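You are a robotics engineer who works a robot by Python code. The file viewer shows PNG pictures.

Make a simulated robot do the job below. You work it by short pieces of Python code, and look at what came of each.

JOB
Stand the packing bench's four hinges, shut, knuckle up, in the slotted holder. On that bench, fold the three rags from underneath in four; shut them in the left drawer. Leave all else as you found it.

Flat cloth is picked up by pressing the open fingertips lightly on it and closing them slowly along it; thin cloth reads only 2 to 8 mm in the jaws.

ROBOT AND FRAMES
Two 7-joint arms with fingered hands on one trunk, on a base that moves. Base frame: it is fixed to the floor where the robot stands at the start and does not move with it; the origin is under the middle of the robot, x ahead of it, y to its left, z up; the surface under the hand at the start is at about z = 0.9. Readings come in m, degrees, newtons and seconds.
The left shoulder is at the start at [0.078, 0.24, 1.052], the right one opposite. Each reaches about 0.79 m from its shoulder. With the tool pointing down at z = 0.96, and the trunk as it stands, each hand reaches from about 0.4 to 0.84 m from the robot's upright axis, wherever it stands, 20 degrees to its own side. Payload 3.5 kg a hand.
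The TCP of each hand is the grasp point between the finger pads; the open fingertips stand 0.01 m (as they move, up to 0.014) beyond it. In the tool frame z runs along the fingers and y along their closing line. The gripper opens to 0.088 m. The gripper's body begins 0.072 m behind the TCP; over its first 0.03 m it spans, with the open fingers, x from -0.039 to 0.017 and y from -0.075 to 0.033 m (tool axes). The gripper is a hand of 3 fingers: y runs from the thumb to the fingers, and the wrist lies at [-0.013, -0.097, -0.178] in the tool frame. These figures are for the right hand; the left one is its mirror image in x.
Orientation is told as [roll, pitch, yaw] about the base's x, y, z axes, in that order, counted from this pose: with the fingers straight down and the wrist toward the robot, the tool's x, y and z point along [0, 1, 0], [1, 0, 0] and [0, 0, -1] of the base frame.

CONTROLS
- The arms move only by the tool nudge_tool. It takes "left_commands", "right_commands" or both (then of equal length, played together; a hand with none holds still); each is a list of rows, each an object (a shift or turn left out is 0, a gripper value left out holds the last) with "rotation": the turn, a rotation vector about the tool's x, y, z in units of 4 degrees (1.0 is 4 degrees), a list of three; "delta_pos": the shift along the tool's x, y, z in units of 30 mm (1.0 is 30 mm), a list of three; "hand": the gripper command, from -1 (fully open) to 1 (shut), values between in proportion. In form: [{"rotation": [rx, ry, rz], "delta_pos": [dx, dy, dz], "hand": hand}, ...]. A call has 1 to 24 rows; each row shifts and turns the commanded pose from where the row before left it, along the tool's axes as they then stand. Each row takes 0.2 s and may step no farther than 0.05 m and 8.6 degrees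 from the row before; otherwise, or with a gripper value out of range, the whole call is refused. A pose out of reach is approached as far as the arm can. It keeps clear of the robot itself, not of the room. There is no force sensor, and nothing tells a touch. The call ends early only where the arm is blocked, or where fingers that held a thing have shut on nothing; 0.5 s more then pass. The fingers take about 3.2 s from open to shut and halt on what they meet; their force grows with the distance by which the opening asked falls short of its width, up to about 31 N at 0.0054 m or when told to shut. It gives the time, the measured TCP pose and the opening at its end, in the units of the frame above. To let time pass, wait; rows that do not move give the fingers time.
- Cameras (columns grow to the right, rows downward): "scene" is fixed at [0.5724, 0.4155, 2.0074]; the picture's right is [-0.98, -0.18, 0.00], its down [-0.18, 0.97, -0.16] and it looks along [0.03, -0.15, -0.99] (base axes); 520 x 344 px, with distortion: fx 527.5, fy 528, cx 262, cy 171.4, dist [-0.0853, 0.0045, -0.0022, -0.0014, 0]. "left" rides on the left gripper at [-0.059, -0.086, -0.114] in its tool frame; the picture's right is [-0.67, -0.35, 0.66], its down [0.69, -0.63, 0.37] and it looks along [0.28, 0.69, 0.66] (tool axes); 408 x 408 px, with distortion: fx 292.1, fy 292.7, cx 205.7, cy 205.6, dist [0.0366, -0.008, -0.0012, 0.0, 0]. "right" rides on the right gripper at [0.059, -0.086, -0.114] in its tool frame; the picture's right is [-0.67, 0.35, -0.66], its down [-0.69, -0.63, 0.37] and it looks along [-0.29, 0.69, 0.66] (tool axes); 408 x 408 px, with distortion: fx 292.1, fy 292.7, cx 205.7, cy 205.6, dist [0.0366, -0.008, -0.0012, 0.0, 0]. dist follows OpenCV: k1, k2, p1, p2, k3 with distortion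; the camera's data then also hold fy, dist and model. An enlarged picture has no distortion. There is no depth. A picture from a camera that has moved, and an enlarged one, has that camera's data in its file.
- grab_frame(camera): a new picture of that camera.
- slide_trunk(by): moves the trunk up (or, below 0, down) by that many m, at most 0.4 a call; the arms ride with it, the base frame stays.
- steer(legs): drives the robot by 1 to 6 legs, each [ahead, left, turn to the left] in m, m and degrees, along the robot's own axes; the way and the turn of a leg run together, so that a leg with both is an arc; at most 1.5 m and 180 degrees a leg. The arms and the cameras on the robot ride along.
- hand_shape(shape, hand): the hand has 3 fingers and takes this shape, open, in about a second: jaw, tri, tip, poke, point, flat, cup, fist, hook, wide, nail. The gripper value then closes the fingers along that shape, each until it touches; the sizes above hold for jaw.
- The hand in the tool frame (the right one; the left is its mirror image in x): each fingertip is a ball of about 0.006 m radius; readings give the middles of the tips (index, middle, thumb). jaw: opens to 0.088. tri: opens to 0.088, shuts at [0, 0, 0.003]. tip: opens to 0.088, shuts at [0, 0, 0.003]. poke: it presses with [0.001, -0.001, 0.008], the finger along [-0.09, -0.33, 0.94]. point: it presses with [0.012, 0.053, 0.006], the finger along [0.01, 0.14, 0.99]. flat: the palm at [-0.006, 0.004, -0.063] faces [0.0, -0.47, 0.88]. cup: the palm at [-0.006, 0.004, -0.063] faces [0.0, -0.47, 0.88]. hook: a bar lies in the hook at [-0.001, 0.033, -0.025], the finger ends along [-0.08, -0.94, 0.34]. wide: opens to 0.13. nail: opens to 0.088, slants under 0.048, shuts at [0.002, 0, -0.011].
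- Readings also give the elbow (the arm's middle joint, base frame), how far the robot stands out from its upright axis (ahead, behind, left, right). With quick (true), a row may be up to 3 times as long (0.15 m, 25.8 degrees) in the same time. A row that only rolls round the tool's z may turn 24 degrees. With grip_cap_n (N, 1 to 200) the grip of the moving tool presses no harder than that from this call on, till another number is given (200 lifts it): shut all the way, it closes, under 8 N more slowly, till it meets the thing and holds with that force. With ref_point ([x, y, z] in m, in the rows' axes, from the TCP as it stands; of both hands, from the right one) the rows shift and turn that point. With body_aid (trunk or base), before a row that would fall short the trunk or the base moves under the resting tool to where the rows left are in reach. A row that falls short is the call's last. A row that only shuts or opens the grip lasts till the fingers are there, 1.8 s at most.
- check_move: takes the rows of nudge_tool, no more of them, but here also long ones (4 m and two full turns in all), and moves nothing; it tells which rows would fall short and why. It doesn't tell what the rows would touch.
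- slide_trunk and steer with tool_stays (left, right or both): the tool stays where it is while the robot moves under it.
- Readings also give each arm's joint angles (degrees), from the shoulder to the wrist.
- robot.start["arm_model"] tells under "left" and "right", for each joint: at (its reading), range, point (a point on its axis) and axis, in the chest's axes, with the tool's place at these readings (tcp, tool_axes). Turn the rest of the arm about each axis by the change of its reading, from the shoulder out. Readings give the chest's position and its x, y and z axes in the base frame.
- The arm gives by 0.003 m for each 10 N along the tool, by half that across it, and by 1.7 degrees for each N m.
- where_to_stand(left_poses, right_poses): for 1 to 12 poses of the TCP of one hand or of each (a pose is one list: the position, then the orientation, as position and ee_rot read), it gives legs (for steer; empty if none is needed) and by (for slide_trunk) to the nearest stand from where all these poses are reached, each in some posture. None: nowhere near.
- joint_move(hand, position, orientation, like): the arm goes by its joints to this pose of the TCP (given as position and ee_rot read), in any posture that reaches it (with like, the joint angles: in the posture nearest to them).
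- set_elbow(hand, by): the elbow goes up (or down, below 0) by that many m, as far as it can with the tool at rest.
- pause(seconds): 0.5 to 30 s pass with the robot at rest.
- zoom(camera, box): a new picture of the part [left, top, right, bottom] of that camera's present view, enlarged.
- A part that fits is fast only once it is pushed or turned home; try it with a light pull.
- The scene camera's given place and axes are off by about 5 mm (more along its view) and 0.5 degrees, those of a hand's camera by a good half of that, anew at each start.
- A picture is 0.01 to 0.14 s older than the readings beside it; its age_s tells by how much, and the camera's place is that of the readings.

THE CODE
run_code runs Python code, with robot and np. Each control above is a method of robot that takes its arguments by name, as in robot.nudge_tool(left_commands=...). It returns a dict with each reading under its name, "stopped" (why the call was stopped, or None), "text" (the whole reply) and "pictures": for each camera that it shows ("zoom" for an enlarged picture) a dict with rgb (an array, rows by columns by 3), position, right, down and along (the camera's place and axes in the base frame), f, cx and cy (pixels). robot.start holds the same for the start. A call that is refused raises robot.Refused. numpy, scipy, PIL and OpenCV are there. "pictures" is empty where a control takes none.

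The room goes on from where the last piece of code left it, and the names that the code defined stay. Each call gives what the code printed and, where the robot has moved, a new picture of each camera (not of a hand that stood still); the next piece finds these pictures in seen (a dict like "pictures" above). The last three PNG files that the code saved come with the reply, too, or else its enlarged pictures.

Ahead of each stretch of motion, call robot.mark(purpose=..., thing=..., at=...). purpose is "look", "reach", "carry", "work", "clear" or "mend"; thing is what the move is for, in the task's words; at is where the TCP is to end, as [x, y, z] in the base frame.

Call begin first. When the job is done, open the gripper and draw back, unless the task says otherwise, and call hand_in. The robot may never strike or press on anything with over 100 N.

Request:
begin()

```text
The code runs in /workdir/runs/start0.
clock: 0.0
left_position: [0.371, 0.4251, 1.0003]
left_ee_rot: [0.0, 0.0, 0.0]
left_finger_gap: 0.0876
left_shape: jaw
left_fingertips: [[-0.0049, 0.0487, 0.0022], [0.0087, 0.0497, 0.0037], [-0.0003, -0.0501, 0.0007]]
left_joint angles: [-25.1, 80.9, 69.7, 129.4, 120.9, -100.1, 57.9]
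left_elbow: [0.038, 0.54, 1.047]
right_position: [0.4543, 0.0329, 0.9914]
right_ee_rot: [0.0, 0.1, 0.0]
right_finger_gap: 0.0876
right_shape: jaw
right_fingertips: [[0.005, 0.049, 0.0015], [-0.0086, 0.0503, 0.0029], [0.0002, -0.0504, 0.0015]]
right_joint angles: [136.5, 41.0, -90.5, 115.4, -125.7, 94.7, -103.1]
right_elbow: [0.357, -0.259, 1.245]
trunk travel left (down, up): [-0.141, 0.313]
robot x, y, heading: [-0.0004, 0.0003, -0.1]
stands out: [0.52, 0.24, 0.61, 0.32]
chest position: [0.0503, 0.0018, 1.0571]
chest axes: [[0.9661, -0.0004, -0.2583], [0.0, 1.0, -0.0017], [0.2583, 0.0016, 0.9661]]
at 0 s; pictures: scene, right, left
```

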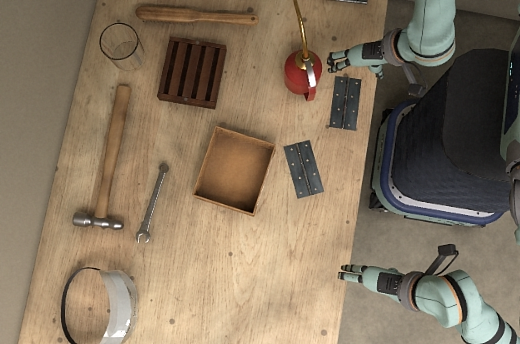

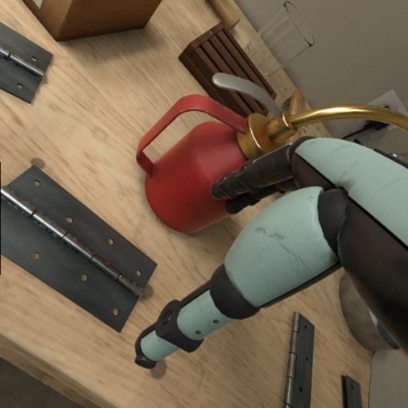

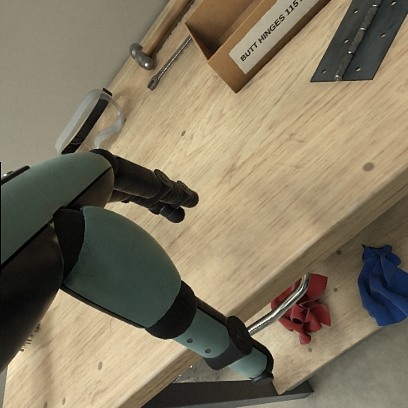

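```python
import numpy as np, cv2, json
from PIL import Image
print(robot.start.keys())
for k,v in robot.start.items():
    if k not in ('pictures',): print(k, v)
for c,p in robot.start['pictures'].items():
    print(c,{k:(v if k!='rgb' else v.shape) for k,v in p.items()})
def save(p,name,s=2):
    im=Image.fromarray(p['rgb']); im=im.resize((im.width*s,im.height*s),Image.BICUBIC); im.save(name)
for c in ['scene','left','right']:
    save(robot.start['pictures'][c],f'{c}0.png',3 if c=='scene' else 2)
```

```text
dict_keys(['stopped', 'text', 'clock', 'left_position', 'left_ee_rot', 'left_finger_gap', 'left_shape', 'left_fingertips', 'left_joint angles', 'left_elbow', 'right_position', 'right_ee_rot', 'right_finger_gap', 'right_shape', 'right_fingertips', 'right_joint angles', 'right_elbow', 'trunk travel left (down, up)', 'robot x, y, heading', 'stands out', 'chest position', 'chest axes', 'pictures', 'arm_model'])
stopped None
text clock: 0.0
left_position: [0.371, 0.4251, 1.0003]
left_ee_rot: [0.0, 0.0, 0.0]
left_finger_gap: 0.0876
left_shape: jaw
left_fingertips: [[-0.0049, 0.0487, 0.0022], [0.0087, 0.0497, 0.0037], [-0.0003, -0.0501, 0.0007]]
left_joint angles: [-25.1, 80.9, 69.7, 129.4, 120.9, -100.1, 57.9]
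left_elbow: [0.038, 0.54, 1.047]
right_position: [0.4543, 0.0329, 0.9914]
right_ee_rot: [0.0, 0.1, 0.0]
right_finger_gap: 0.0876
right_shape: jaw
right_fingertips: [[0.005, 0.049, 0.0015], [-0.0086, 0.0503, 0.0029], [0.0002, -0.0504, 0.0015]]
right_joint angles: [136.5, 41.0, -90.5, 115.4, -125.7, 94.7, -103.1]
right_elbow: [0.357, -0.259, 1.245]
trunk travel left (down, up): [-0.141, 0.313]
robot x, y, heading: [-0.0004, 0.0003, -0.1]
stands out: [0.52, 0.24, 0.61, 0.32]
chest position: [0.0503, 0.0018, 1.0571]
chest axes: [[0.9661, -0.0004, -0.2583], [0.0, 1.0, -0.0017], [0.2583, 0.0016, 0.9661]]
clock 0.0
left_position [0.371, 0.4251, 1.0003]
left_ee_rot [0.0, 0.0, 0.0]
left_finger_gap 0.0876
left_shape jaw
left_fingertips [[-0.0049, 0.0487, 0.0022], [0.0087, 0.0497, 0.0037], [-0.0003, -0.0501, 0.0007]]
left_joint angles [-25.1, 80.9, 69.7, 129.4, 120.9, -100.1, 57.9]
left_elbow [0.038, 0.54, 1.047]
right_position [0.4543, 0.0329, 0.9914]
right_ee_rot [0.0, 0.1, 0.0]
right_finger_gap 0.0876
right_shape jaw
right_fingertips [[0.005, 0.049, 0.0015], [-0.0086, 0.0503, 0.0029], [0.0002, -0.0504, 0.0015]]
right_joint angles [136.5, 41.0, -90.5, 115.4, -125.7, 94.7, -103.1]
right_elbow [0.357, -0.259, 1.245]
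trunk travel left (down, up) [-0.141, 0.313]
robot x, y, heading [-0.0004, 0.0003, -0.1]
stands out [0.52, 0.24, 0.61, 0.32]
chest position [0.0503, 0.0018, 1.0571]
chest axes [[0.9661, -0.0004, -0.2583], [0.0, 1.0, -0.0017], [0.2583, 0.0016, 0.9661]]
arm_model {'left': {'at': [-25.13, 80.92, 69.75, 129.4, 120.86, -100.12, 57.91], 'range': [[-66.0, 170.0], [-23.0, 147.0], [-147.0, 147.0], [2.0, 144.0], [-164.0, 164.0], [-164.0, 164.0], [-172.0, 172.0]], 'point': [[0.0365, 0.1713, 0.0009], [0.028, 0.2381, 0.0027], [0.011, 0.3262, -0.0078], [-0.0093, 0.5379, -0.0119], [0.0569, 0.5221, 0.0557], [0.1805, 0.434, 0.1771], [0.224, 0.4341, 0.1434]], 'axis': [[0.0013, -0.9549, -0.2971], [0.9065, 0.1265, -0.4027], [0.188, -0.9752, 0.1169], [0.7196, 0.0558, -0.6921], [-0.6359, 0.4534, -0.6246], [-0.845, -0.4593, -0.2739], [-0.7898, -0.0017, 0.6133]], 'slides': [False, False, False, False, False, False, False], 'tcp': [0.3206, 0.4217, 0.0308], 'tool_axes': [[0.0, 1.0, 0.0028], [0.9652, -0.0007, 0.2617], [0.2617, 0.0027, -0.9652]]}, 'right': {'at': [136.5, 40.95, -90.54, 115.38, -125.75, 94.71, -103.07], 'range': [[-66.0, 170.0], [-23.0, 147.0], [-147.0, 147.0], [2.0, 144.0], [-164.0, 164.0], [-164.0, 164.0], [-172.0, 172.0]], 'point': [[0.0367, -0.1748, 0.0003], [0.0503, -0.2321, 0.0331], [0.107, -0.2492, 0.1013], [0.2475, -0.2615, 0.2606], [0.2663, -0.1679, 0.2511], [0.2638, 0.0163, 0.1891], [0.3072, 0.0165, 0.1553]], 'axis': [[-0.0005, -0.9558, 0.294], [0.7275, -0.202, -0.6557], [0.6278, -0.1897, 0.7549], [-0.7248, 0.2112, 0.6558], [-0.0126, 0.9477, -0.3191], [-0.1238, 0.1988, -0.9722], [0.789, 0.0026, -0.6144]], 'slides': [False, False, False, False, False, False, False], 'tcp': [0.4037, 0.0296, 0.0427], 'tool_axes': [[-0.0008, 1.0, 0.0032], [0.9655, -0.0001, 0.2604], [0.2604, 0.0033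, -0.9655]]}}
scene {'position': array([0.5724, 0.4155, 2.0074]), 'right': array([-0.9832, -0.1826,  0.    ]), 'down': array([-0.1803,  0.971 , -0.1571]), 'along': array([ 0.0287, -0.1545, -0.9876]), 'f': 527.5, 'cx': 262.0, 'cy': 171.4, 'fy': 528.0, 'dist': array([-0.0853,  0.0045, -0.0022, -0.0014,  0.    ]), 'model': 'radial', 'age_s': 0.108, 'rgb': (344, 520, 3)}
right {'position': array([0.3684, 0.0919, 1.1051]), 'right': array([ 0.3492, -0.6697,  0.6555]), 'down': array([-0.6301, -0.6856, -0.3648]), 'along': array([ 0.6936, -0.2856, -0.6612]), 'f': 292.1, 'cx': 205.7, 'cy': 205.6, 'fy': 292.7, 'dist': array([ 0.0366, -0.008 , -0.0012,  0.    ,  0.    ]), 'model': 'radial', 'age_s': 0.048, 'rgb': (408, 408, 3)}
left {'position': array([0.2855, 0.3664, 1.1147]), 'right': array([-0.3492, -0.6701, -0.6551]), 'down': array([-0.6288,  0.6858, -0.3665]), 'along': array([ 0.6948,  0.2839, -0.6608]), 'f': 292.1, 'cx': 205.7, 'cy': 205.6, 'fy': 292.7, 'dist': array([ 0.0366, -0.008 , -0.0012,  0.    ,  0.    ]), 'model': 'radial', 'age_s': 0.051, 'rgb': (408, 408, 3)}
at 0 s; pictures: scene0.png, left0.png, right0.png
```

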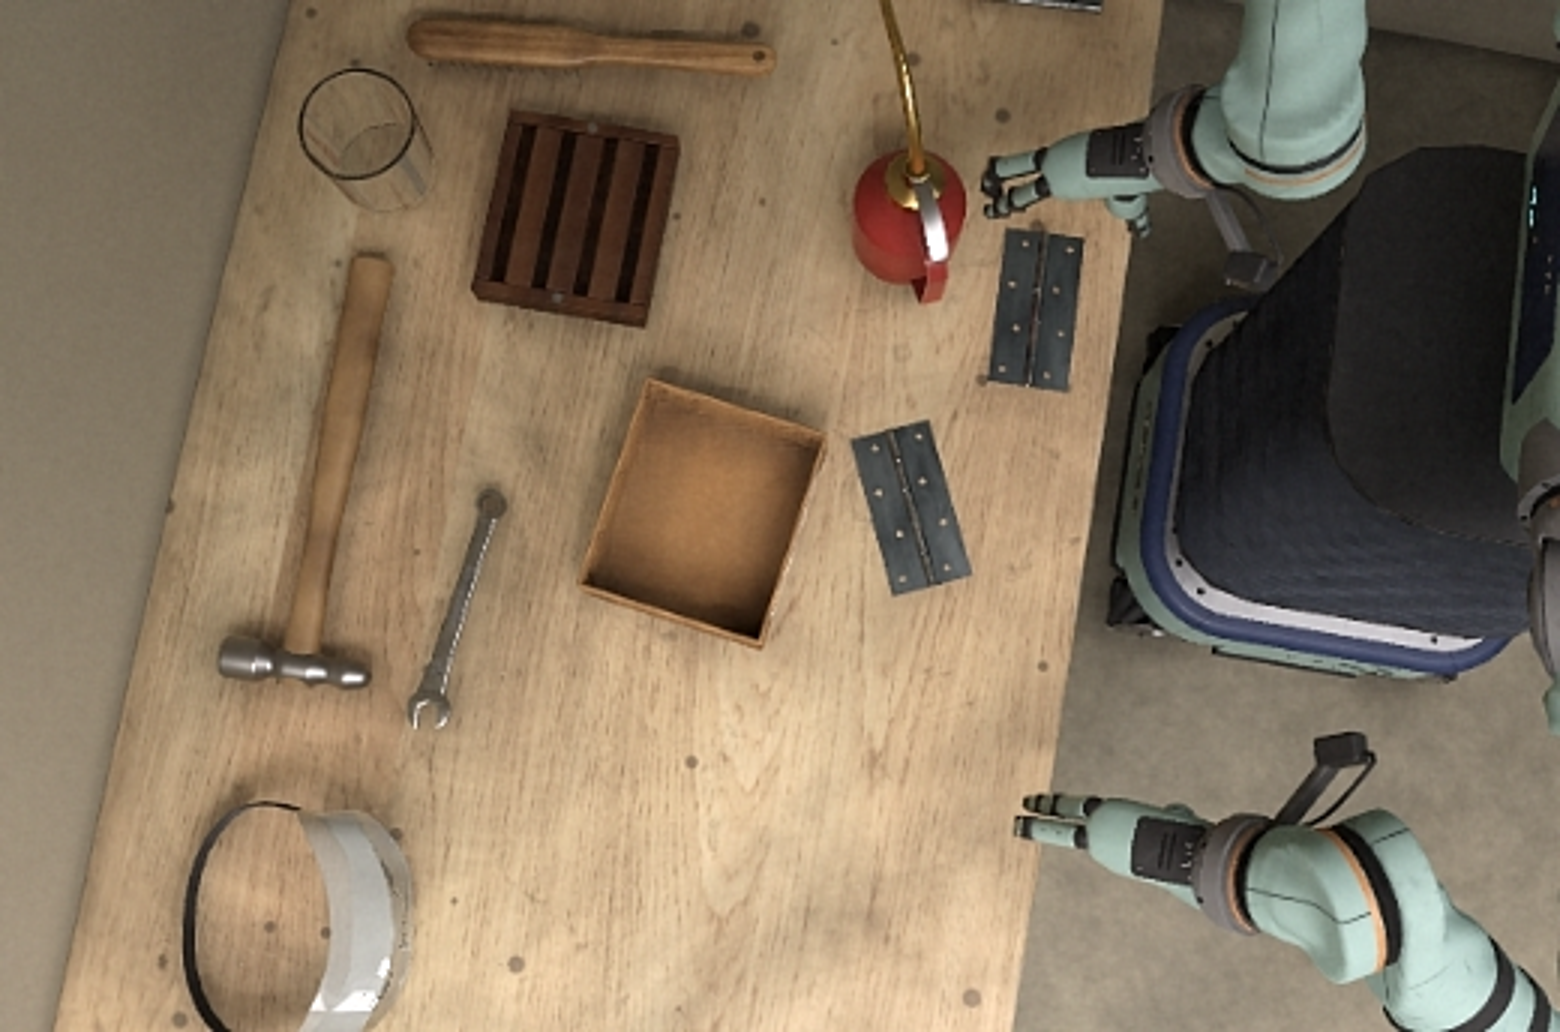

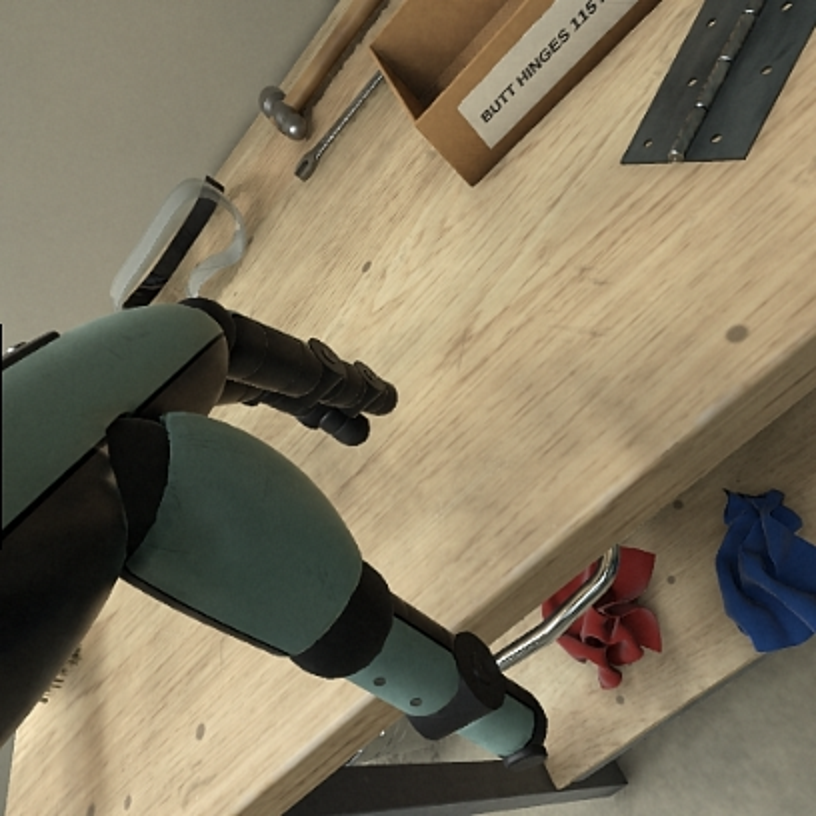

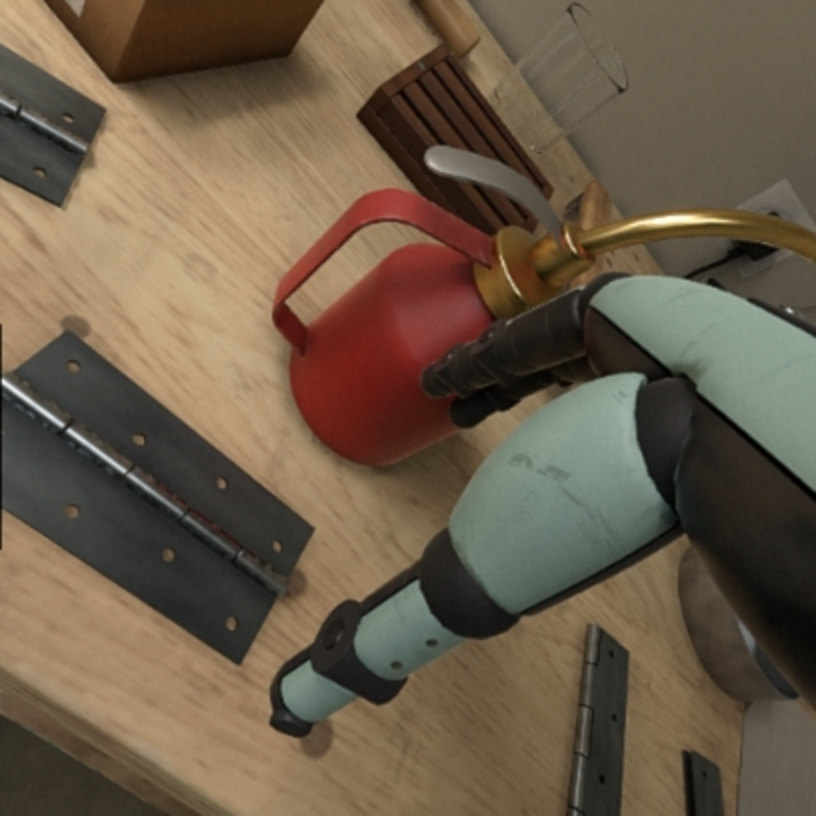

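```python
helpers = r'''
import numpy as np, cv2
from PIL import Image, ImageDraw
from scipy.spatial.transform import Rotation as Rot
def save(p,name,s=2):
    a=p['rgb'] if isinstance(p,dict) else p
    im=Image.fromarray(a); im=im.resize((int(im.width*s),int(im.height*s)),Image.BICUBIC); im.save(name)
def Kd(p):
    K=np.array([[p['f'],0,p['cx']],[0,p.get('fy',p['f']),p['cy']],[0,0,1.]])
    d=np.array(p.get('dist',np.zeros(5)),float) if p.get('dist',None) is not None else np.zeros(5)
    return K,d
def camR(p):
    R=np.array([p['right'],p['down'],p['along']],float).T
    u,s,vt=np.linalg.svd(R); return u@vt
def ray(p,uv):
    K,d=Kd(p)
    n=cv2.undistortPoints(np.array(uv,float).reshape(-1,1,2),K,d).reshape(-1,2)
    v=np.c_[n,np.ones(len(n))]@camR(p).T
    v/=np.linalg.norm(v,axis=1)[:,None]
    return v
def onz(p,uv,z):
    v=ray(p,uv); o=np.array(p['position'],float)
    r=o+v*((z-o[2])/v[:,2])[:,None]
    return r[0] if np.ndim(uv)==1 else r
def onplane(p,uv,p0,n):
    v=ray(p,uv); o=np.array(p['position'],float); n=np.array(n,float)
    r=o+v*(((np.array(p0)-o)@n)/(v@n))[:,None]
    return r[0] if np.ndim(uv)==1 else r
def proj(p,X):
    K,d=Kd(p); X1=np.array(X,float).reshape(-1,3)
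    c=(X1-np.array(p['position']))@camR(p)
    uv,_=cv2.projectPoints(c,np.zeros(3),np.zeros(3),K,d)
    uv=uv.reshape(-1,2)
    return uv[0] if np.ndim(X)==1 else uv
def tri(obs):
    A=np.zeros((3,3));b=np.zeros(3);L=[]
    for p,uv in obs:
        v=ray(p,uv)[0];o=np.array(p['position'],float);M=np.eye(3)-np.outer(v,v);A+=M;b+=M@o;L.append((M,o))
    X=np.linalg.solve(A,b)
    return X,[float(np.linalg.norm(M@(X-o))) for M,o in L]
R0=np.array([[0,1,0],[1,0,0],[0,0,-1.]]).T
def rpy2R(rpy): return Rot.from_euler('xyz',rpy,degrees=True).as_matrix()@R0
def R2rpy(R): return Rot.from_matrix(R@R0.T).as_euler('xyz',degrees=True)
def ortho(p,x0,x1,y0,y1,z,res=0.001):
    # top view: image up = +x, image left = +y
    xs=np.arange(x1,x0,-res); ys=np.arange(y1,y0,-res)
    Y,X=np.meshgrid(ys,xs)
    P=np.c_[X.ravel(),Y.ravel(),np.full(X.size,z)]
    c=(P-np.array(p['position']))@camR(p)
    K,d=Kd(p)
    zc=np.where(c[:,2]>1e-3,c[:,2],np.nan)
    a=c[:,0]/zc;b=c[:,1]/zc;r2=a*a+b*b
    k=1+d[0]*r2+d[1]*r2*r2+d[4]*r2**3
    aa=a*k+2*d[2]*a*b+d[3]*(r2+2*a*a); bb=b*k+d[2]*(r2+2*b*b)+2*d[3]*a*b
    u=K[0,0]*aa+K[0,2];v=K[1,1]*bb+K[1,2]
    bad=~(r2<2.0); u[bad]=-10;v[bad]=-10
    return cv2.remap(p['rgb'],u.reshape(X.shape).astype(np.float32),v.reshape(X.shape).astype(np.float32),cv2.INTER_CUBIC)
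def grid(img,x0,x1,y0,y1,res,step=0.05):
    im=Image.fromarray(img);d=ImageDraw.Draw(im)
    for x in np.arange(np.ceil(x0/step-1e-6)*step,x1,step):
        r=(x1-x)/res; d.line([(0,r),(12,r)],fill=(255,255,0)); d.text((14,r-5),f'{x:.2f}',fill=(255,255,0))
        for y in np.arange(np.ceil(y0/step-1e-6)*step,y1,step):
            c=(y1-y)/res; d.line([(c-3,r),(c+3,r)],fill=(0,255,255)); d.line([(c,r-3),(c,r+3)],fill=(0,255,255))
    for y in np.arange(np.ceil(y0/step-1e-6)*step,y1,step):
        c=(y1-y)/res; d.line([(c,0),(c,12)],fill=(255,255,0)); d.text((c-12,14),f'{y:.2f}',fill=(255,255,0))
    return np.array(im)
def top(p,x0,x1,y0,y1,z,res,name,step=0.05):
    a=grid(ortho(p,x0,x1,y0,y1,z,res),x0,x1,y0,y1,res,step); Image.fromarray(a).save(name); return a
def Z(cam,box):
    return robot.zoom(camera=cam,box=[int(b) for b in box])['pictures']['zoom']
def G(cam):
    return robot.grab_frame(camera=cam)['pictures'][cam]
'''
open('helpers.py','w').write(helpers); exec(helpers)
S0=robot.start['pictures']
z1=Z('scene',[270,60,380,210]); z2=Z('scene',[145,25,240,120]); z3=Z('right',[260,290,408,408])
for z in (z1,z2,z3): print({k:(v if k!='rgb' else v.shape) for k,v in z.items()})
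```

```text
{'position': array([0.5724, 0.4155, 2.0074]), 'right': array([-0.9832, -0.1826,  0.    ]), 'down': array([-0.1803,  0.971 , -0.1571]), 'along': array([ 0.0287, -0.1545, -0.9876]), 'f': 1211.4, 'cx': 114.0, 'cy': 257.3, 'age_s': 0.108, 'rgb': (347, 520, 3)}
{'position': array([0.5724, 0.4155, 2.0074]), 'right': array([-0.9832, -0.1826,  0.    ]), 'down': array([-0.1803,  0.971 , -0.1571]), 'along': array([ 0.0287, -0.1545, -0.9876]), 'f': 1903.0, 'cx': 512.3, 'cy': 531.9, 'age_s': 0.108, 'rgb': (347, 520, 3)}
{'position': array([0.3684, 0.0919, 1.1051]), 'right': array([ 0.3492, -0.6697,  0.6555]), 'down': array([-0.6301, -0.6856, -0.3648]), 'along': array([ 0.6936, -0.2856, -0.6612]), 'f': 819.5, 'cx': -150.2, 'cy': -159.7, 'age_s': 0.048, 'rgb': (408, 408, 3)}
at 0 s; pictures: 002_zoom.png, 003_zoom.png, 004_zoom.png
```

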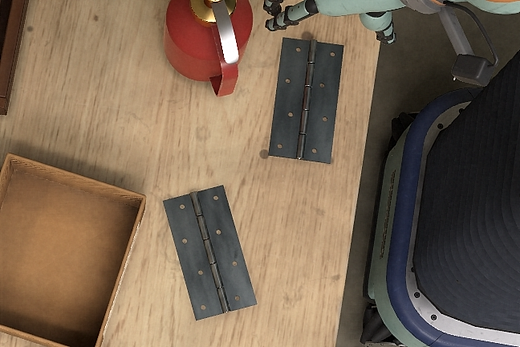

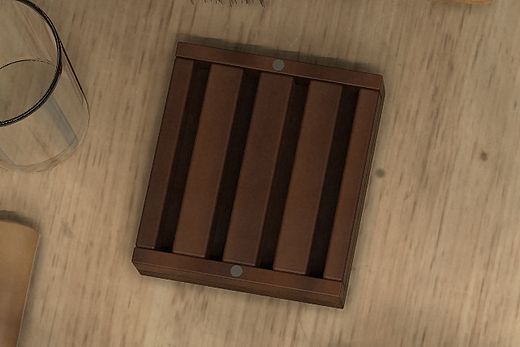

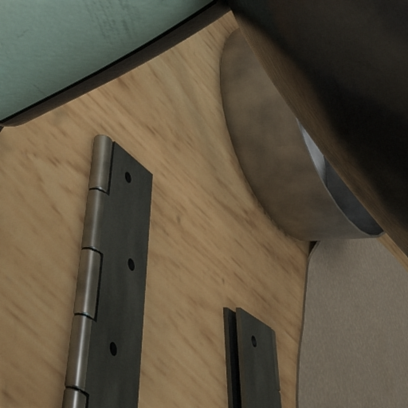

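```python
sc,rc,lc=S0['scene'],S0['right'],S0['left']
f3=lambda u,v:((u+.5)/3-.5,(v+.5)/3-.5); f2=lambda u,v:((u+.5)/2-.5,(v+.5)/2-.5)
for a,b in [((988,381),(68,331)),((1005,228),(314,528)),((1085,238),(240,664)),((851,439),(106,110)),((929,420),(62,207))]:
    print(tri([(sc,f3(*a)),(rc,f2(*b))]))
for a,b in [((893,596),(621,162)),((972,574),(745,159)),((1042,666),(737,333)),((691,762),(366,267))]:
    print(tri([(sc,f3(*a)),(lc,f2(*b))]))
top(sc,0.25,1.1,-0.2,0.7,0.9,0.001,'t1.png');
top(rc,0.25,1.1,-0.7,0.3,0.9,0.001,'t2.png');
top(lc,0.25,1.1,0.1,1.1,0.9,0.001,'t3.png');
```

```text
(array([0.47982582, 0.12689928, 0.91658026]), [0.003068821336196883, 0.0030688213361969225])
(array([0.48725914, 0.014266  , 0.91078986]), [0.005908878568198495, 0.005908878568198563])
(array([0.42960992, 0.01304459, 0.91549998]), [0.006333323677129462, 0.006333323677129354])
(array([0.56781463, 0.18534633, 0.91257954]), [0.00337405931613328, 0.003374059316133177])
(array([0.51630007, 0.16139489, 0.91389832]), [0.002663887911153682, 0.0026638879111537538])
(array([0.52206632, 0.29177203, 0.90567783]), [0.005931695100313492, 0.005931695100313392])
(array([0.47078589, 0.26655581, 0.90235091]), [0.006702992574055524, 0.0067029925740555675])
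(array([0.4110492 , 0.3219599 , 0.90571876]), [0.006632436618360019, 0.006632436618360091])
(array([0.63709557, 0.42900497, 0.90707311]), [0.004438674537685684, 0.004438674537685728])
at 0 s; pictures: t1.png, t2.png, t3.png
```

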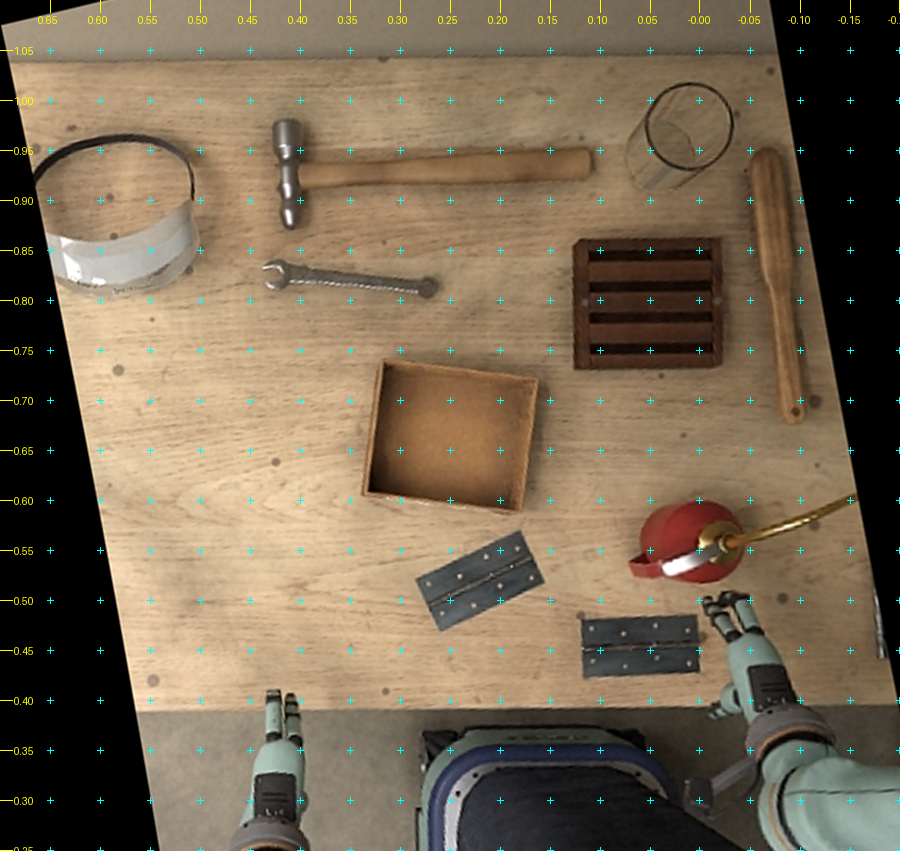

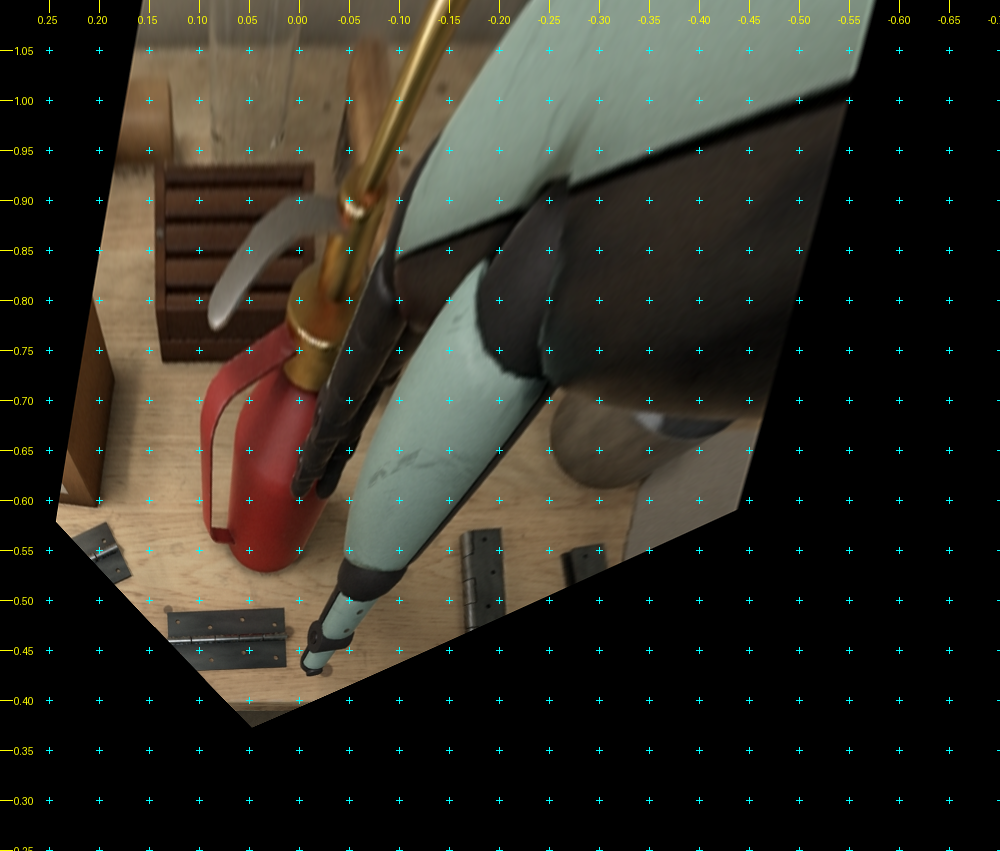

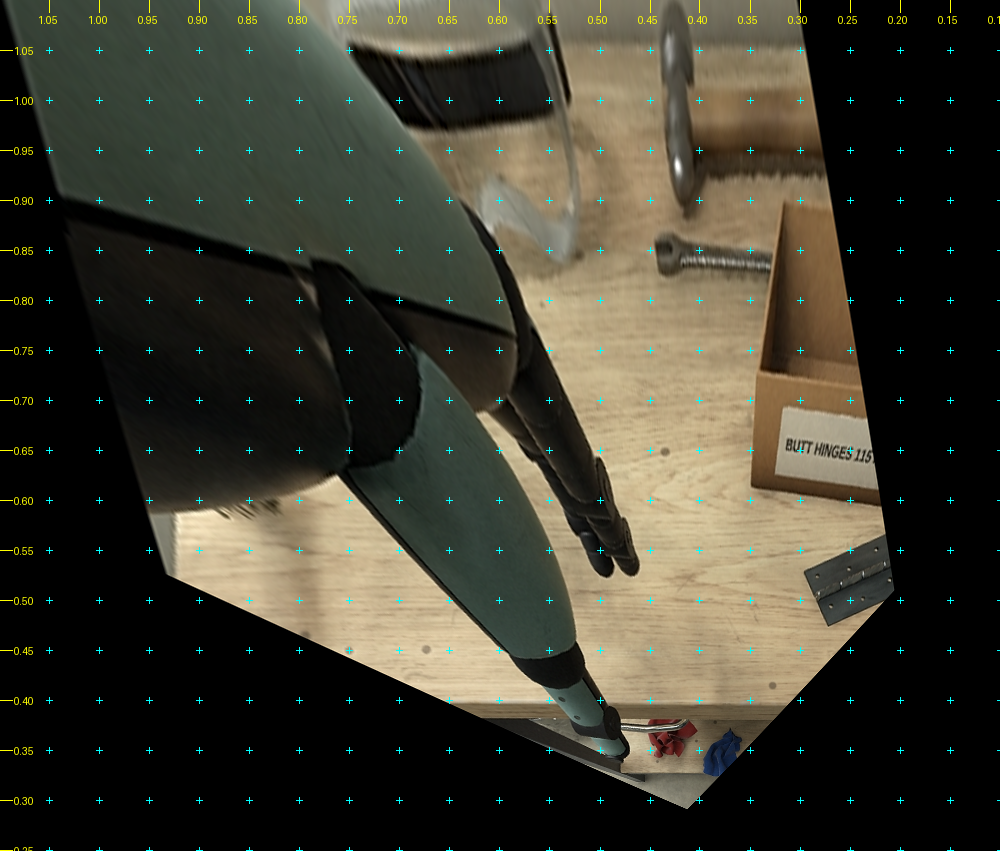

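```python
za=Z('right',[105,250,173,318]); zb=Z('right',[0,45,68,113]); zc=Z('left',[305,25,373,93])
zd=Z('right',[275,300,343,368]); ze=Z('right',[325,355,378,408])
a=np.vstack([np.hstack([za['rgb'],zb['rgb'],zc['rgb']]),np.hstack([zd['rgb'],ze['rgb'],Z('right',[0,160,68,228])['rgb']])])
g=lambda a,gam=0.6:(255*(a/255.)**gam).astype(np.uint8)
save(g(a),'a.png',1.3)
print(onz(sc,[f3(1370,22),f3(1555,65)],0.0))
```

```text
[[-0.03571648 -0.72155096  0.        ]
 [-0.30190704 -0.7120502   0.        ]]
at 0 s; pictures: a.png
```

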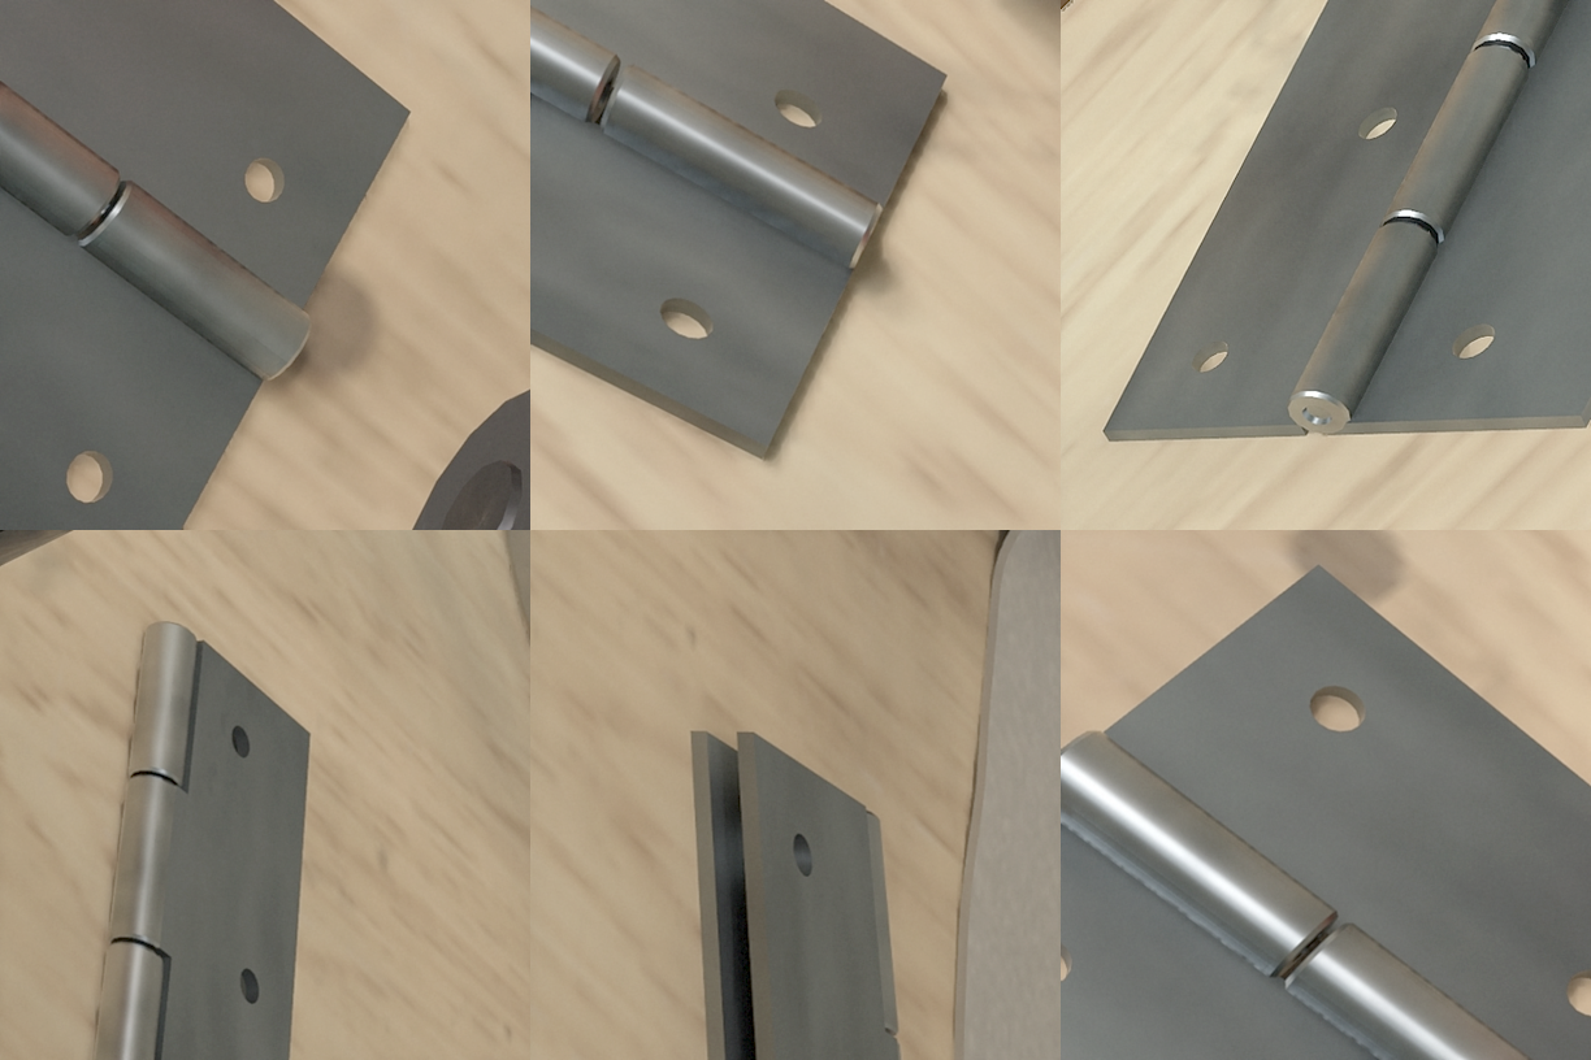

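```python
zs=Z('left',[250,230,408,388]); zl=Z('left',[220,0,340,100]); zh=Z('right',[170,10,290,130]); zf=Z('left',[130,340,330,408])
save(g(np.vstack([np.hstack([zs['rgb'],zl['rgb']]),np.hstack([zh['rgb'],zf['rgb']])]),0.75),'a.png',1.6)
for z in (0.05,0.15,0.25): print(z,onz(sc,[f3(1115,520),f3(1110,620),f3(1150,335),f3(1450,680)],z).round(3).tolist())
for z in (0.9,1.1,1.3): print(z,onz(sc,[f3(1327,370),f3(1365,500),f3(1360,185)],z).round(3).tolist())
print(robot.check_move.__doc__)
```

```text
0.05 [[0.223, 0.04, 0.05], [0.21, 0.166, 0.05], [0.214, -0.205, 0.05], [-0.227, 0.164, 0.05]]
0.15 [[0.24, 0.059, 0.15], [0.228, 0.179, 0.15], [0.232, -0.174, 0.15], [-0.186, 0.177, 0.15]]
0.25 [[0.258, 0.079, 0.25], [0.247, 0.191, 0.25], [0.25, -0.142, 0.25], [-0.145, 0.19, 0.25]]
0.9 [[0.238, 0.066, 0.9], [0.198, 0.156, 0.9], [0.23, -0.08, 0.9]]
1.1 [[0.298, 0.129, 1.1], [0.266, 0.203, 1.1], [0.292, 0.01, 1.1]]
1.3 [[0.359, 0.192, 1.3], [0.333, 0.25, 1.3], [0.354, 0.099, 1.3]]
None
at 0 s; pictures: a.png
```

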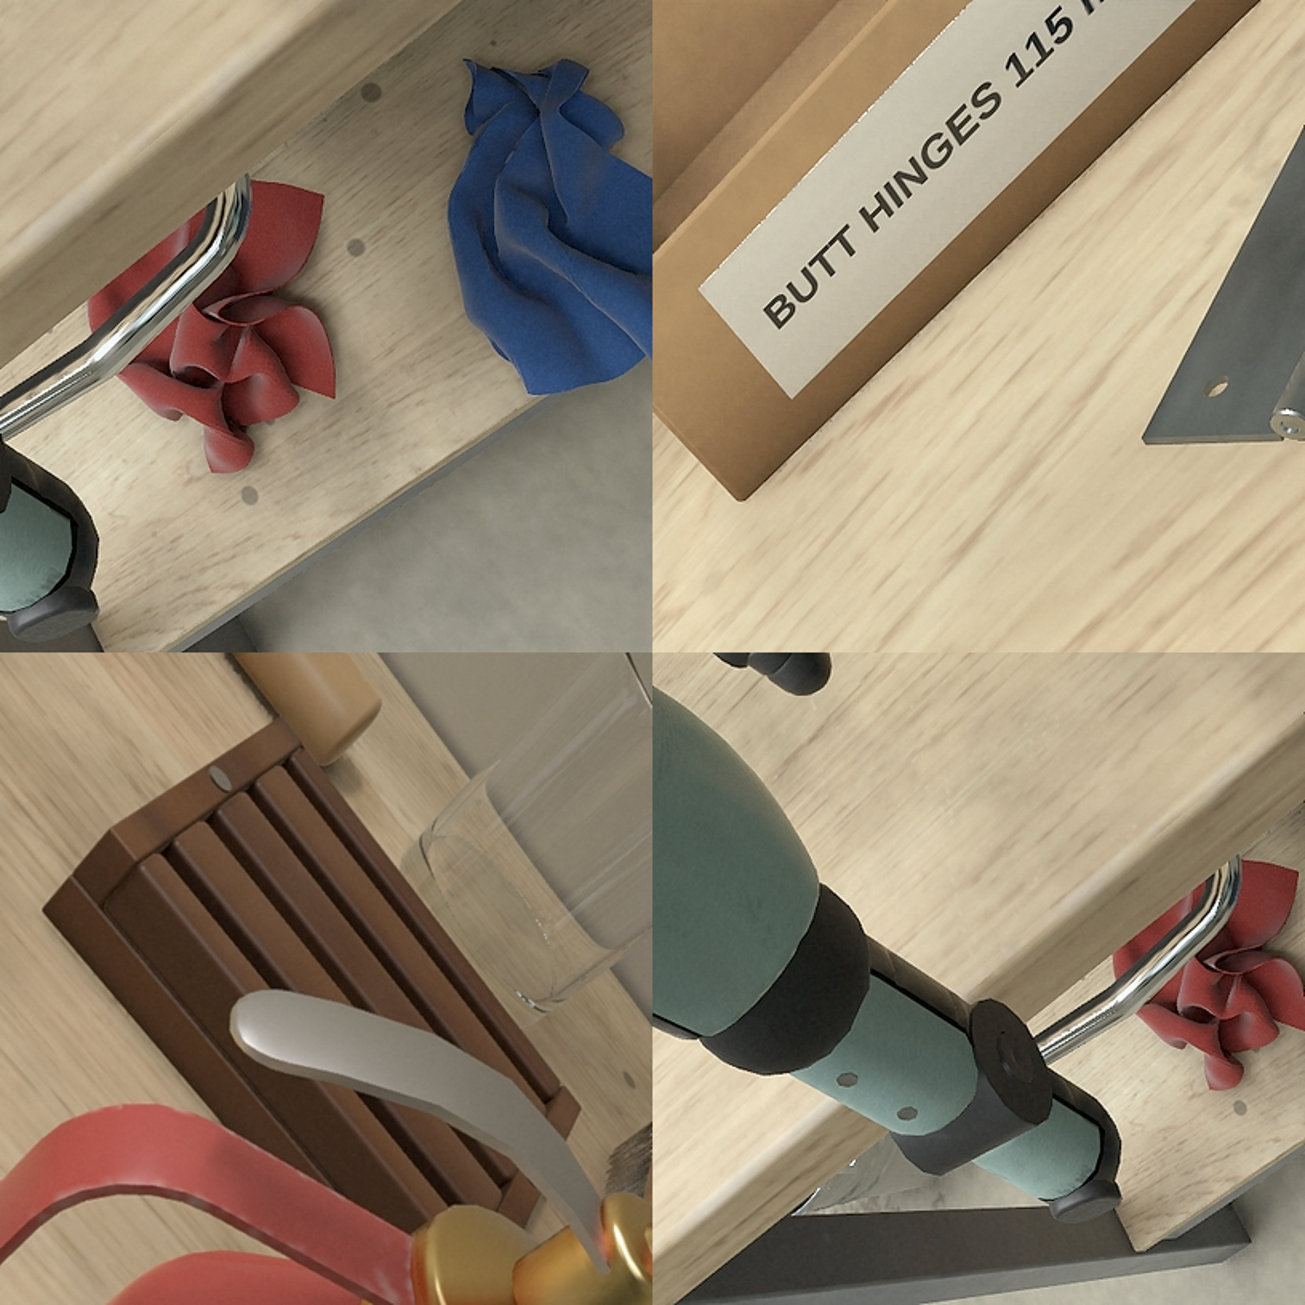

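```python
h2 = r'''
from scipy.optimize import least_squares
from scipy.spatial.transform import Slerp
from scipy.interpolate import PchipInterpolator, CubicSpline
AM=robot.start['arm_model']
def fk(h,q,full=False):
    m=AM[h];T=np.eye(4);pts=[]
    for i in range(7):
        a=np.array(m['axis'][i]);a=a/np.linalg.norm(a);p=np.array(m['point'][i])
        pts.append((T@np.r_[p,1])[:3])
        R=Rot.from_rotvec(a*np.radians(q[i]-m['at'][i])).as_matrix()
        E=np.eye(4);E[:3,:3]=R;E[:3,3]=p-R@p;T=T@E
    P=(T@np.r_[m['tcp'],1])[:3];Rt=T[:3,:3]@np.array(m['tool_axes']).T
    return (P,Rt,np.array(pts)) if full else (P,Rt)
def chest(r=None):
    r=r or ST
    return np.array(r['chest position']),np.array(r['chest axes']).T
def fkw(h,q,ch=None):
    c,C=ch or chest();P,R,pts=fk(h,q,True)
    return c+C@P,C@R,c+pts@C.T
def ik(h,P,R,q0,ch=None,w=0.0003,margin=4):
    rg=np.array(AM[h]['range']);q0=np.clip(np.array(q0,float),rg[:,0]+margin+.01,rg[:,1]-margin-.01)
    def f(q):
        p,r,_=fkw(h,q,ch)
        return np.r_[(p-P)*10,Rot.from_matrix(r@R.T).as_rotvec()*2,w*(q-q0)]
    s=least_squares(f,q0,bounds=(rg[:,0]+margin,rg[:,1]-margin))
    p,r,pts=fkw(h,s.x,ch)
    return s.x,np.linalg.norm(p-P),np.degrees(np.linalg.norm(Rot.from_matrix(r@R.T).as_rotvec())),pts
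def pose(h,r=None):
    r=r or ST
    return np.array(r[h+'_position']),rpy2R(r[h+'_ee_rot'])
def upd(r):
    for k,v in r.items():
        if k not in('pictures','text'): ST[k]=v
    for c,p in (r.get('pictures') or {}).items():
        tag(p,c)
    return r
def tag(p,c):
    p['cam']=c
    if c in('left','right'): p['tcp'],p['R']=pose(c); p['tips']=np.array(ST[c+'_fingertips'])
    return p
def G(cam):
    return tag(robot.grab_frame(camera=cam)['pictures'][cam],cam)
def Z(cam,box):
    return tag(robot.zoom(camera=cam,box=[int(round(b)) for b in box])['pictures']['zoom'],cam)
def sync(h=None):
    for k in ([h] if h else ['left','right']):
        CMD[k]=list(pose(k))
def show(r=None):
    r=r or ST
    print('t',r['clock'],'stopped:',r.get('stopped'),'base',r['robot x, y, heading'],'trunk',r['trunk travel left (down, up)'])
    for h in('left','right'):
        P,R=pose(h,r)
        print(' ',h,r[h+'_position'],r[h+'_ee_rot'],'gap',r[h+'_finger_gap'],r[h+'_shape'],'q',r[h+'_joint angles'],'elb',r[h+'_elbow'],'| off mm',((P-CMD[h][0])*1000).round(1),'deg',round(np.degrees(np.linalg.norm(Rot.from_matrix(R@CMD[h][1].T).as_rotvec())),1))
def hv(gap,mx=0.088): return float(np.clip(1-2*gap/mx,-1,1))
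def asR(o): 
    o=np.array(o,float); return o if o.shape==(3,3) else rpy2R(o)
def dense(start,wps,blend=0.04,n=60):
    # waypoints (P,R or rpy or None,hand or None) -> dense poses, corners rounded
    Ps=[np.array(start[0],float)];Rs=[start[1]];Hs=[start[2]]
    for w in wps:
        Ps.append(Ps[-1] if w[0] is None else np.array(w[0],float)); Rs.append(Rs[-1] if len(w)<2 or w[1] is None else asR(w[1])); Hs.append(Hs[-1] if len(w)<3 or w[2] is None else w[2])
    Ps=np.array(Ps);m=len(Ps)-1
    t=np.linspace(0,m,m*n+1)
    P=np.stack([np.interp(t,np.arange(m+1),Ps[:,k]) for k in range(3)],1)
    for i in range(1,m):
        l0=np.linalg.norm(Ps[i]-Ps[i-1]);l1=np.linalg.norm(Ps[i+1]-Ps[i])
        b=min(blend,0.45*l0,0.45*l1)
        if b<1e-4: continue
        t0=i-b/l0;t1=i+b/l1
        A=Ps[i]+(Ps[i-1]-Ps[i])*b/l0;B=Ps[i]+(Ps[i+1]-Ps[i])*b/l1
        k=(t>t0)&(t<t1);u=np.where(t[k]<i,0.5*(t[k]-t0)/(i-t0),0.5+0.5*(t[k]-i)/(t1-i))[:,None]
        P[k]=(1-u)**2*A+2*u*(1-u)*Ps[i]+u**2*B
    R=Slerp(np.arange(m+1),Rot.from_matrix(np.array(Rs)))(t)
    H=np.interp(t,np.arange(m+1),Hs)
    return P,R,H
def cost(P,R,H,v,w):
    dp=np.linalg.norm(np.diff(P,axis=0),axis=1)/v
    dr=np.degrees((R[:-1].inv()*R[1:]).magnitude())/w
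    dh=np.abs(np.diff(H))/0.25
    return np.r_[0,np.cumsum(np.maximum(np.maximum(dp,dr),dh)+1e-9)]
def ease(n,on=True):
    wgt=np.ones(n)
    if on and n>=5: wgt[0]=0.55;wgt[-1]=0.4;wgt[-2]=0.8
    return np.cumsum(wgt)/wgt.sum()
def plan(left=None,right=None,v=0.04,w=7.5,blend=0.04,nmin=1,lock=False,es=True):
    D={}
    for h,wp in(('left',left),('right',right)):
        if wp is not None:
            P,R,H=dense((CMD[h][0],CMD[h][1],HAND[h]),wp,blend);D[h]=[P,R,H,cost(P,R,H,v,w)]
    if lock and len(D)==2:
        c=np.r_[0,np.cumsum(np.maximum(np.diff(D['left'][3]),np.diff(D['right'][3])))]
        D['left'][3]=c;D['right'][3]=c
    L=max(d[3][-1] for d in D.values())
    n=int(np.ceil(L-1e-4))
    if es and n>=4: n=int(np.ceil(L+1.25))
    n=max(n,nmin,1);e=ease(n,es);out={}
    for h,(P,R,H,c) in D.items():
        s=np.interp(e*c[-1],c,np.arange(len(c)))
        idx=np.arange(len(c))
        p=np.stack([np.interp(s,idx,P[:,k]) for k in range(3)],1);r=Slerp(idx,R)(np.clip(s,0,len(c)-1)).as_matrix();hh=np.interp(s,idx,H)
        out[h]=[(p[i],r[i],float(hh[i])) for i in range(n)]
    return out
def torows(h,seq,start=None):
    P,R=start or CMD[h];rows=[]
    for p,r,g in seq:
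        rows.append({'delta_pos':[float(x) for x in R.T@(p-P)/0.03],'rotation':[float(x) for x in np.degrees(Rot.from_matrix(R.T@r).as_rotvec())/4],'hand':float(np.clip(g,-1,1))})
        P,R=p,r
    return rows
def chk(pl,pr=True):
    n=len(next(iter(pl.values())))
    idx=np.arange(n) if n<=24 else np.unique(np.round(np.linspace(0,n-1,24)).astype(int))
    kw={h+'_commands':torows(h,[s[i] for i in idx]) for h,s in pl.items()}
    r=robot.check_move(**kw)
    if pr: print(r['text'])
    return r
def play(pl,quiet=False,**kw):
    n=len(next(iter(pl.values())));k=int(np.ceil(n/24));b=np.round(np.linspace(0,n,k+1)).astype(int)
    for i in range(k):
        a={h+'_commands':torows(h,s[b[i]:b[i+1]]) for h,s in pl.items()}
        r=upd(robot.nudge_tool(**a,**kw))
        for h,s in pl.items():
            CMD[h]=[s[b[i+1]-1][0].copy(),s[b[i+1]-1][1].copy()];HAND[h]=s[b[i+1]-1][2]
        if r['stopped']:
            print('STOPPED',r['text']); show(); sync(); raise RuntimeError('stopped')
    if not quiet: show()
    return r
def go(left=None,right=None,v=0.04,w=7.5,blend=0.04,nmin=1,lock=False,es=True,quiet=False,**kw):
    return play(plan(left,right,v,w,blend,nmin,lock,es),quiet,**kw)
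def grip(left=None,right=None,n=1,quiet=False,**kw):
    pl={h:[(CMD[h][0],CMD[h][1],g)]*n for h,g in(('left',left),('right',right)) if g is not None}
    return play(pl,quiet,**kw)
def mark(p,t,at): robot.mark(purpose=p,thing=t,at=[float(x) for x in at])
def gam(a,g=0.7): return (255*(a/255.)**g).astype(np.uint8)
'''
open('h2.py','w').write(h2); exec(h2)
ST={k:v for k,v in robot.start.items() if k not in('pictures','text')}; CMD={}; HAND={'left':-1.0,'right':-1.0}; sync(); show()
for c in S0: tag(S0[c],c)
for h in('left','right'):
    P,R,pts=fkw(h,ST[h+'_joint angles']); print(h,P.round(3),R2rpy(R).round(1)); print(pts.round(3))
    print(np.linalg.norm(pts[3]-pts[1]),np.linalg.norm(pts[5]-pts[3]), R.T@(pts[5]-P),R.T@(pts[6]-P), R.T@chest()[1]@np.array(AM[h]['axis'][6]))
def mosaic(cam,box,tile,step=None):
    out=[]
    step=step or (int(tile[0]*0.9),int(tile[1]*0.9))
    for y in range(box[1],box[3],step[1]):
        for x in range(box[0],box[2],step[0]):
            x0=min(x,box[2]-tile[0]);y0=min(y,box[3]-tile[1])
            out.append(Z(cam,[x0,y0,x0+tile[0],y0+tile[1]]))
            if x+tile[0]>=box[2]: break
        if y+tile[1]>=box[3]: break
    return out
SZ0=mosaic('scene',[0,0,520,344],(174,116))
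RZ0=mosaic('right',[0,0,408,408],(146,146)); LZ0=mosaic('left',[0,0,408,408],(146,146))
print(len(SZ0),len(RZ0))
zsR=Z('scene',[315,40,402,98]); zsL=Z('scene',[325,245,412,303])
zrT=Z('right',[195,160,263,228]); zrB=Z('right',[115,315,183,383]); zlT=Z('left',[145,165,213,233]); zlB=Z('left',[220,325,288,393])
def drawtips(z,h):
    P,R=pose(h);im=Image.fromarray(gam(z['rgb'],0.6));d=ImageDraw.Draw(im)
    for t in ST[h+'_fingertips']:
        X=P+R@np.array(t);u,v=proj(z,X);r=z['f']*0.006/np.linalg.norm(X-z['position']);d.ellipse([u-r,v-r,u+r,v+r],outline=(255,0,0))
    return np.array(im)
save(np.hstack([drawtips(zsR,'right'),drawtips(zsL,'left')]),'a.png',1.5)
save(np.vstack([np.hstack([drawtips(zrT,'right'),drawtips(zrB,'right')]),np.hstack([drawtips(zlT,'left'),drawtips(zlB,'left')])]),'b.png',1.2)
```

```text
t 0.0 stopped: None base [-0.0004, 0.0003, -0.1] trunk [-0.141, 0.313]
  left [0.371, 0.4251, 1.0003] [0.0, 0.0, 0.0] gap 0.0876 jaw q [-25.1, 80.9, 69.7, 129.4, 120.9, -100.1, 57.9] elb [0.038, 0.54, 1.047] | off mm [0. 0. 0.] deg 0.0
  right [0.4543, 0.0329, 0.9914] [0.0, 0.1, 0.0] gap 0.0876 jaw q [136.5, 41.0, -90.5, 115.4, -125.7, 94.7, -103.1] elb [0.357, -0.259, 1.245] | off mm [0. 0. 0.] deg 0.0
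left [0.368 0.423 1.003] [-0.  -0.2 -0.1]
[[0.086 0.173 1.048]
 [0.078 0.24  1.052]
 [0.059 0.328 1.046]
 [0.038 0.54  1.047]
 [0.12  0.524 1.095]
 [0.27  0.436 1.181]
 [0.304 0.436 1.137]]
0.3024638107196027 0.2873070484392528 [ 0.012698   -0.09695266 -0.17785169] [ 0.01270678 -0.06378357 -0.13393711] [-0.00130047 -0.60222209 -0.79843072]
right [0.451 0.031 0.994] [ 0.1 -0.1  0. ]
[[ 0.086 -0.173  1.048]
 [ 0.107 -0.23   1.076]
 [ 0.18  -0.247  1.128]
 [ 0.357 -0.26   1.245]
 [ 0.372 -0.166  1.231]
 [ 0.354  0.018  1.172]
 [ 0.387  0.018  1.128]]
0.302514166703116 0.2873211021837445 [-0.01273126 -0.09695654 -0.17783635] [-0.01267102 -0.0638531  -0.13389731] [-5.09345674e-04  6.02274716e-01  7.98389166e-01]
16 9
at 0 s; pictures: a.png, b.png
```

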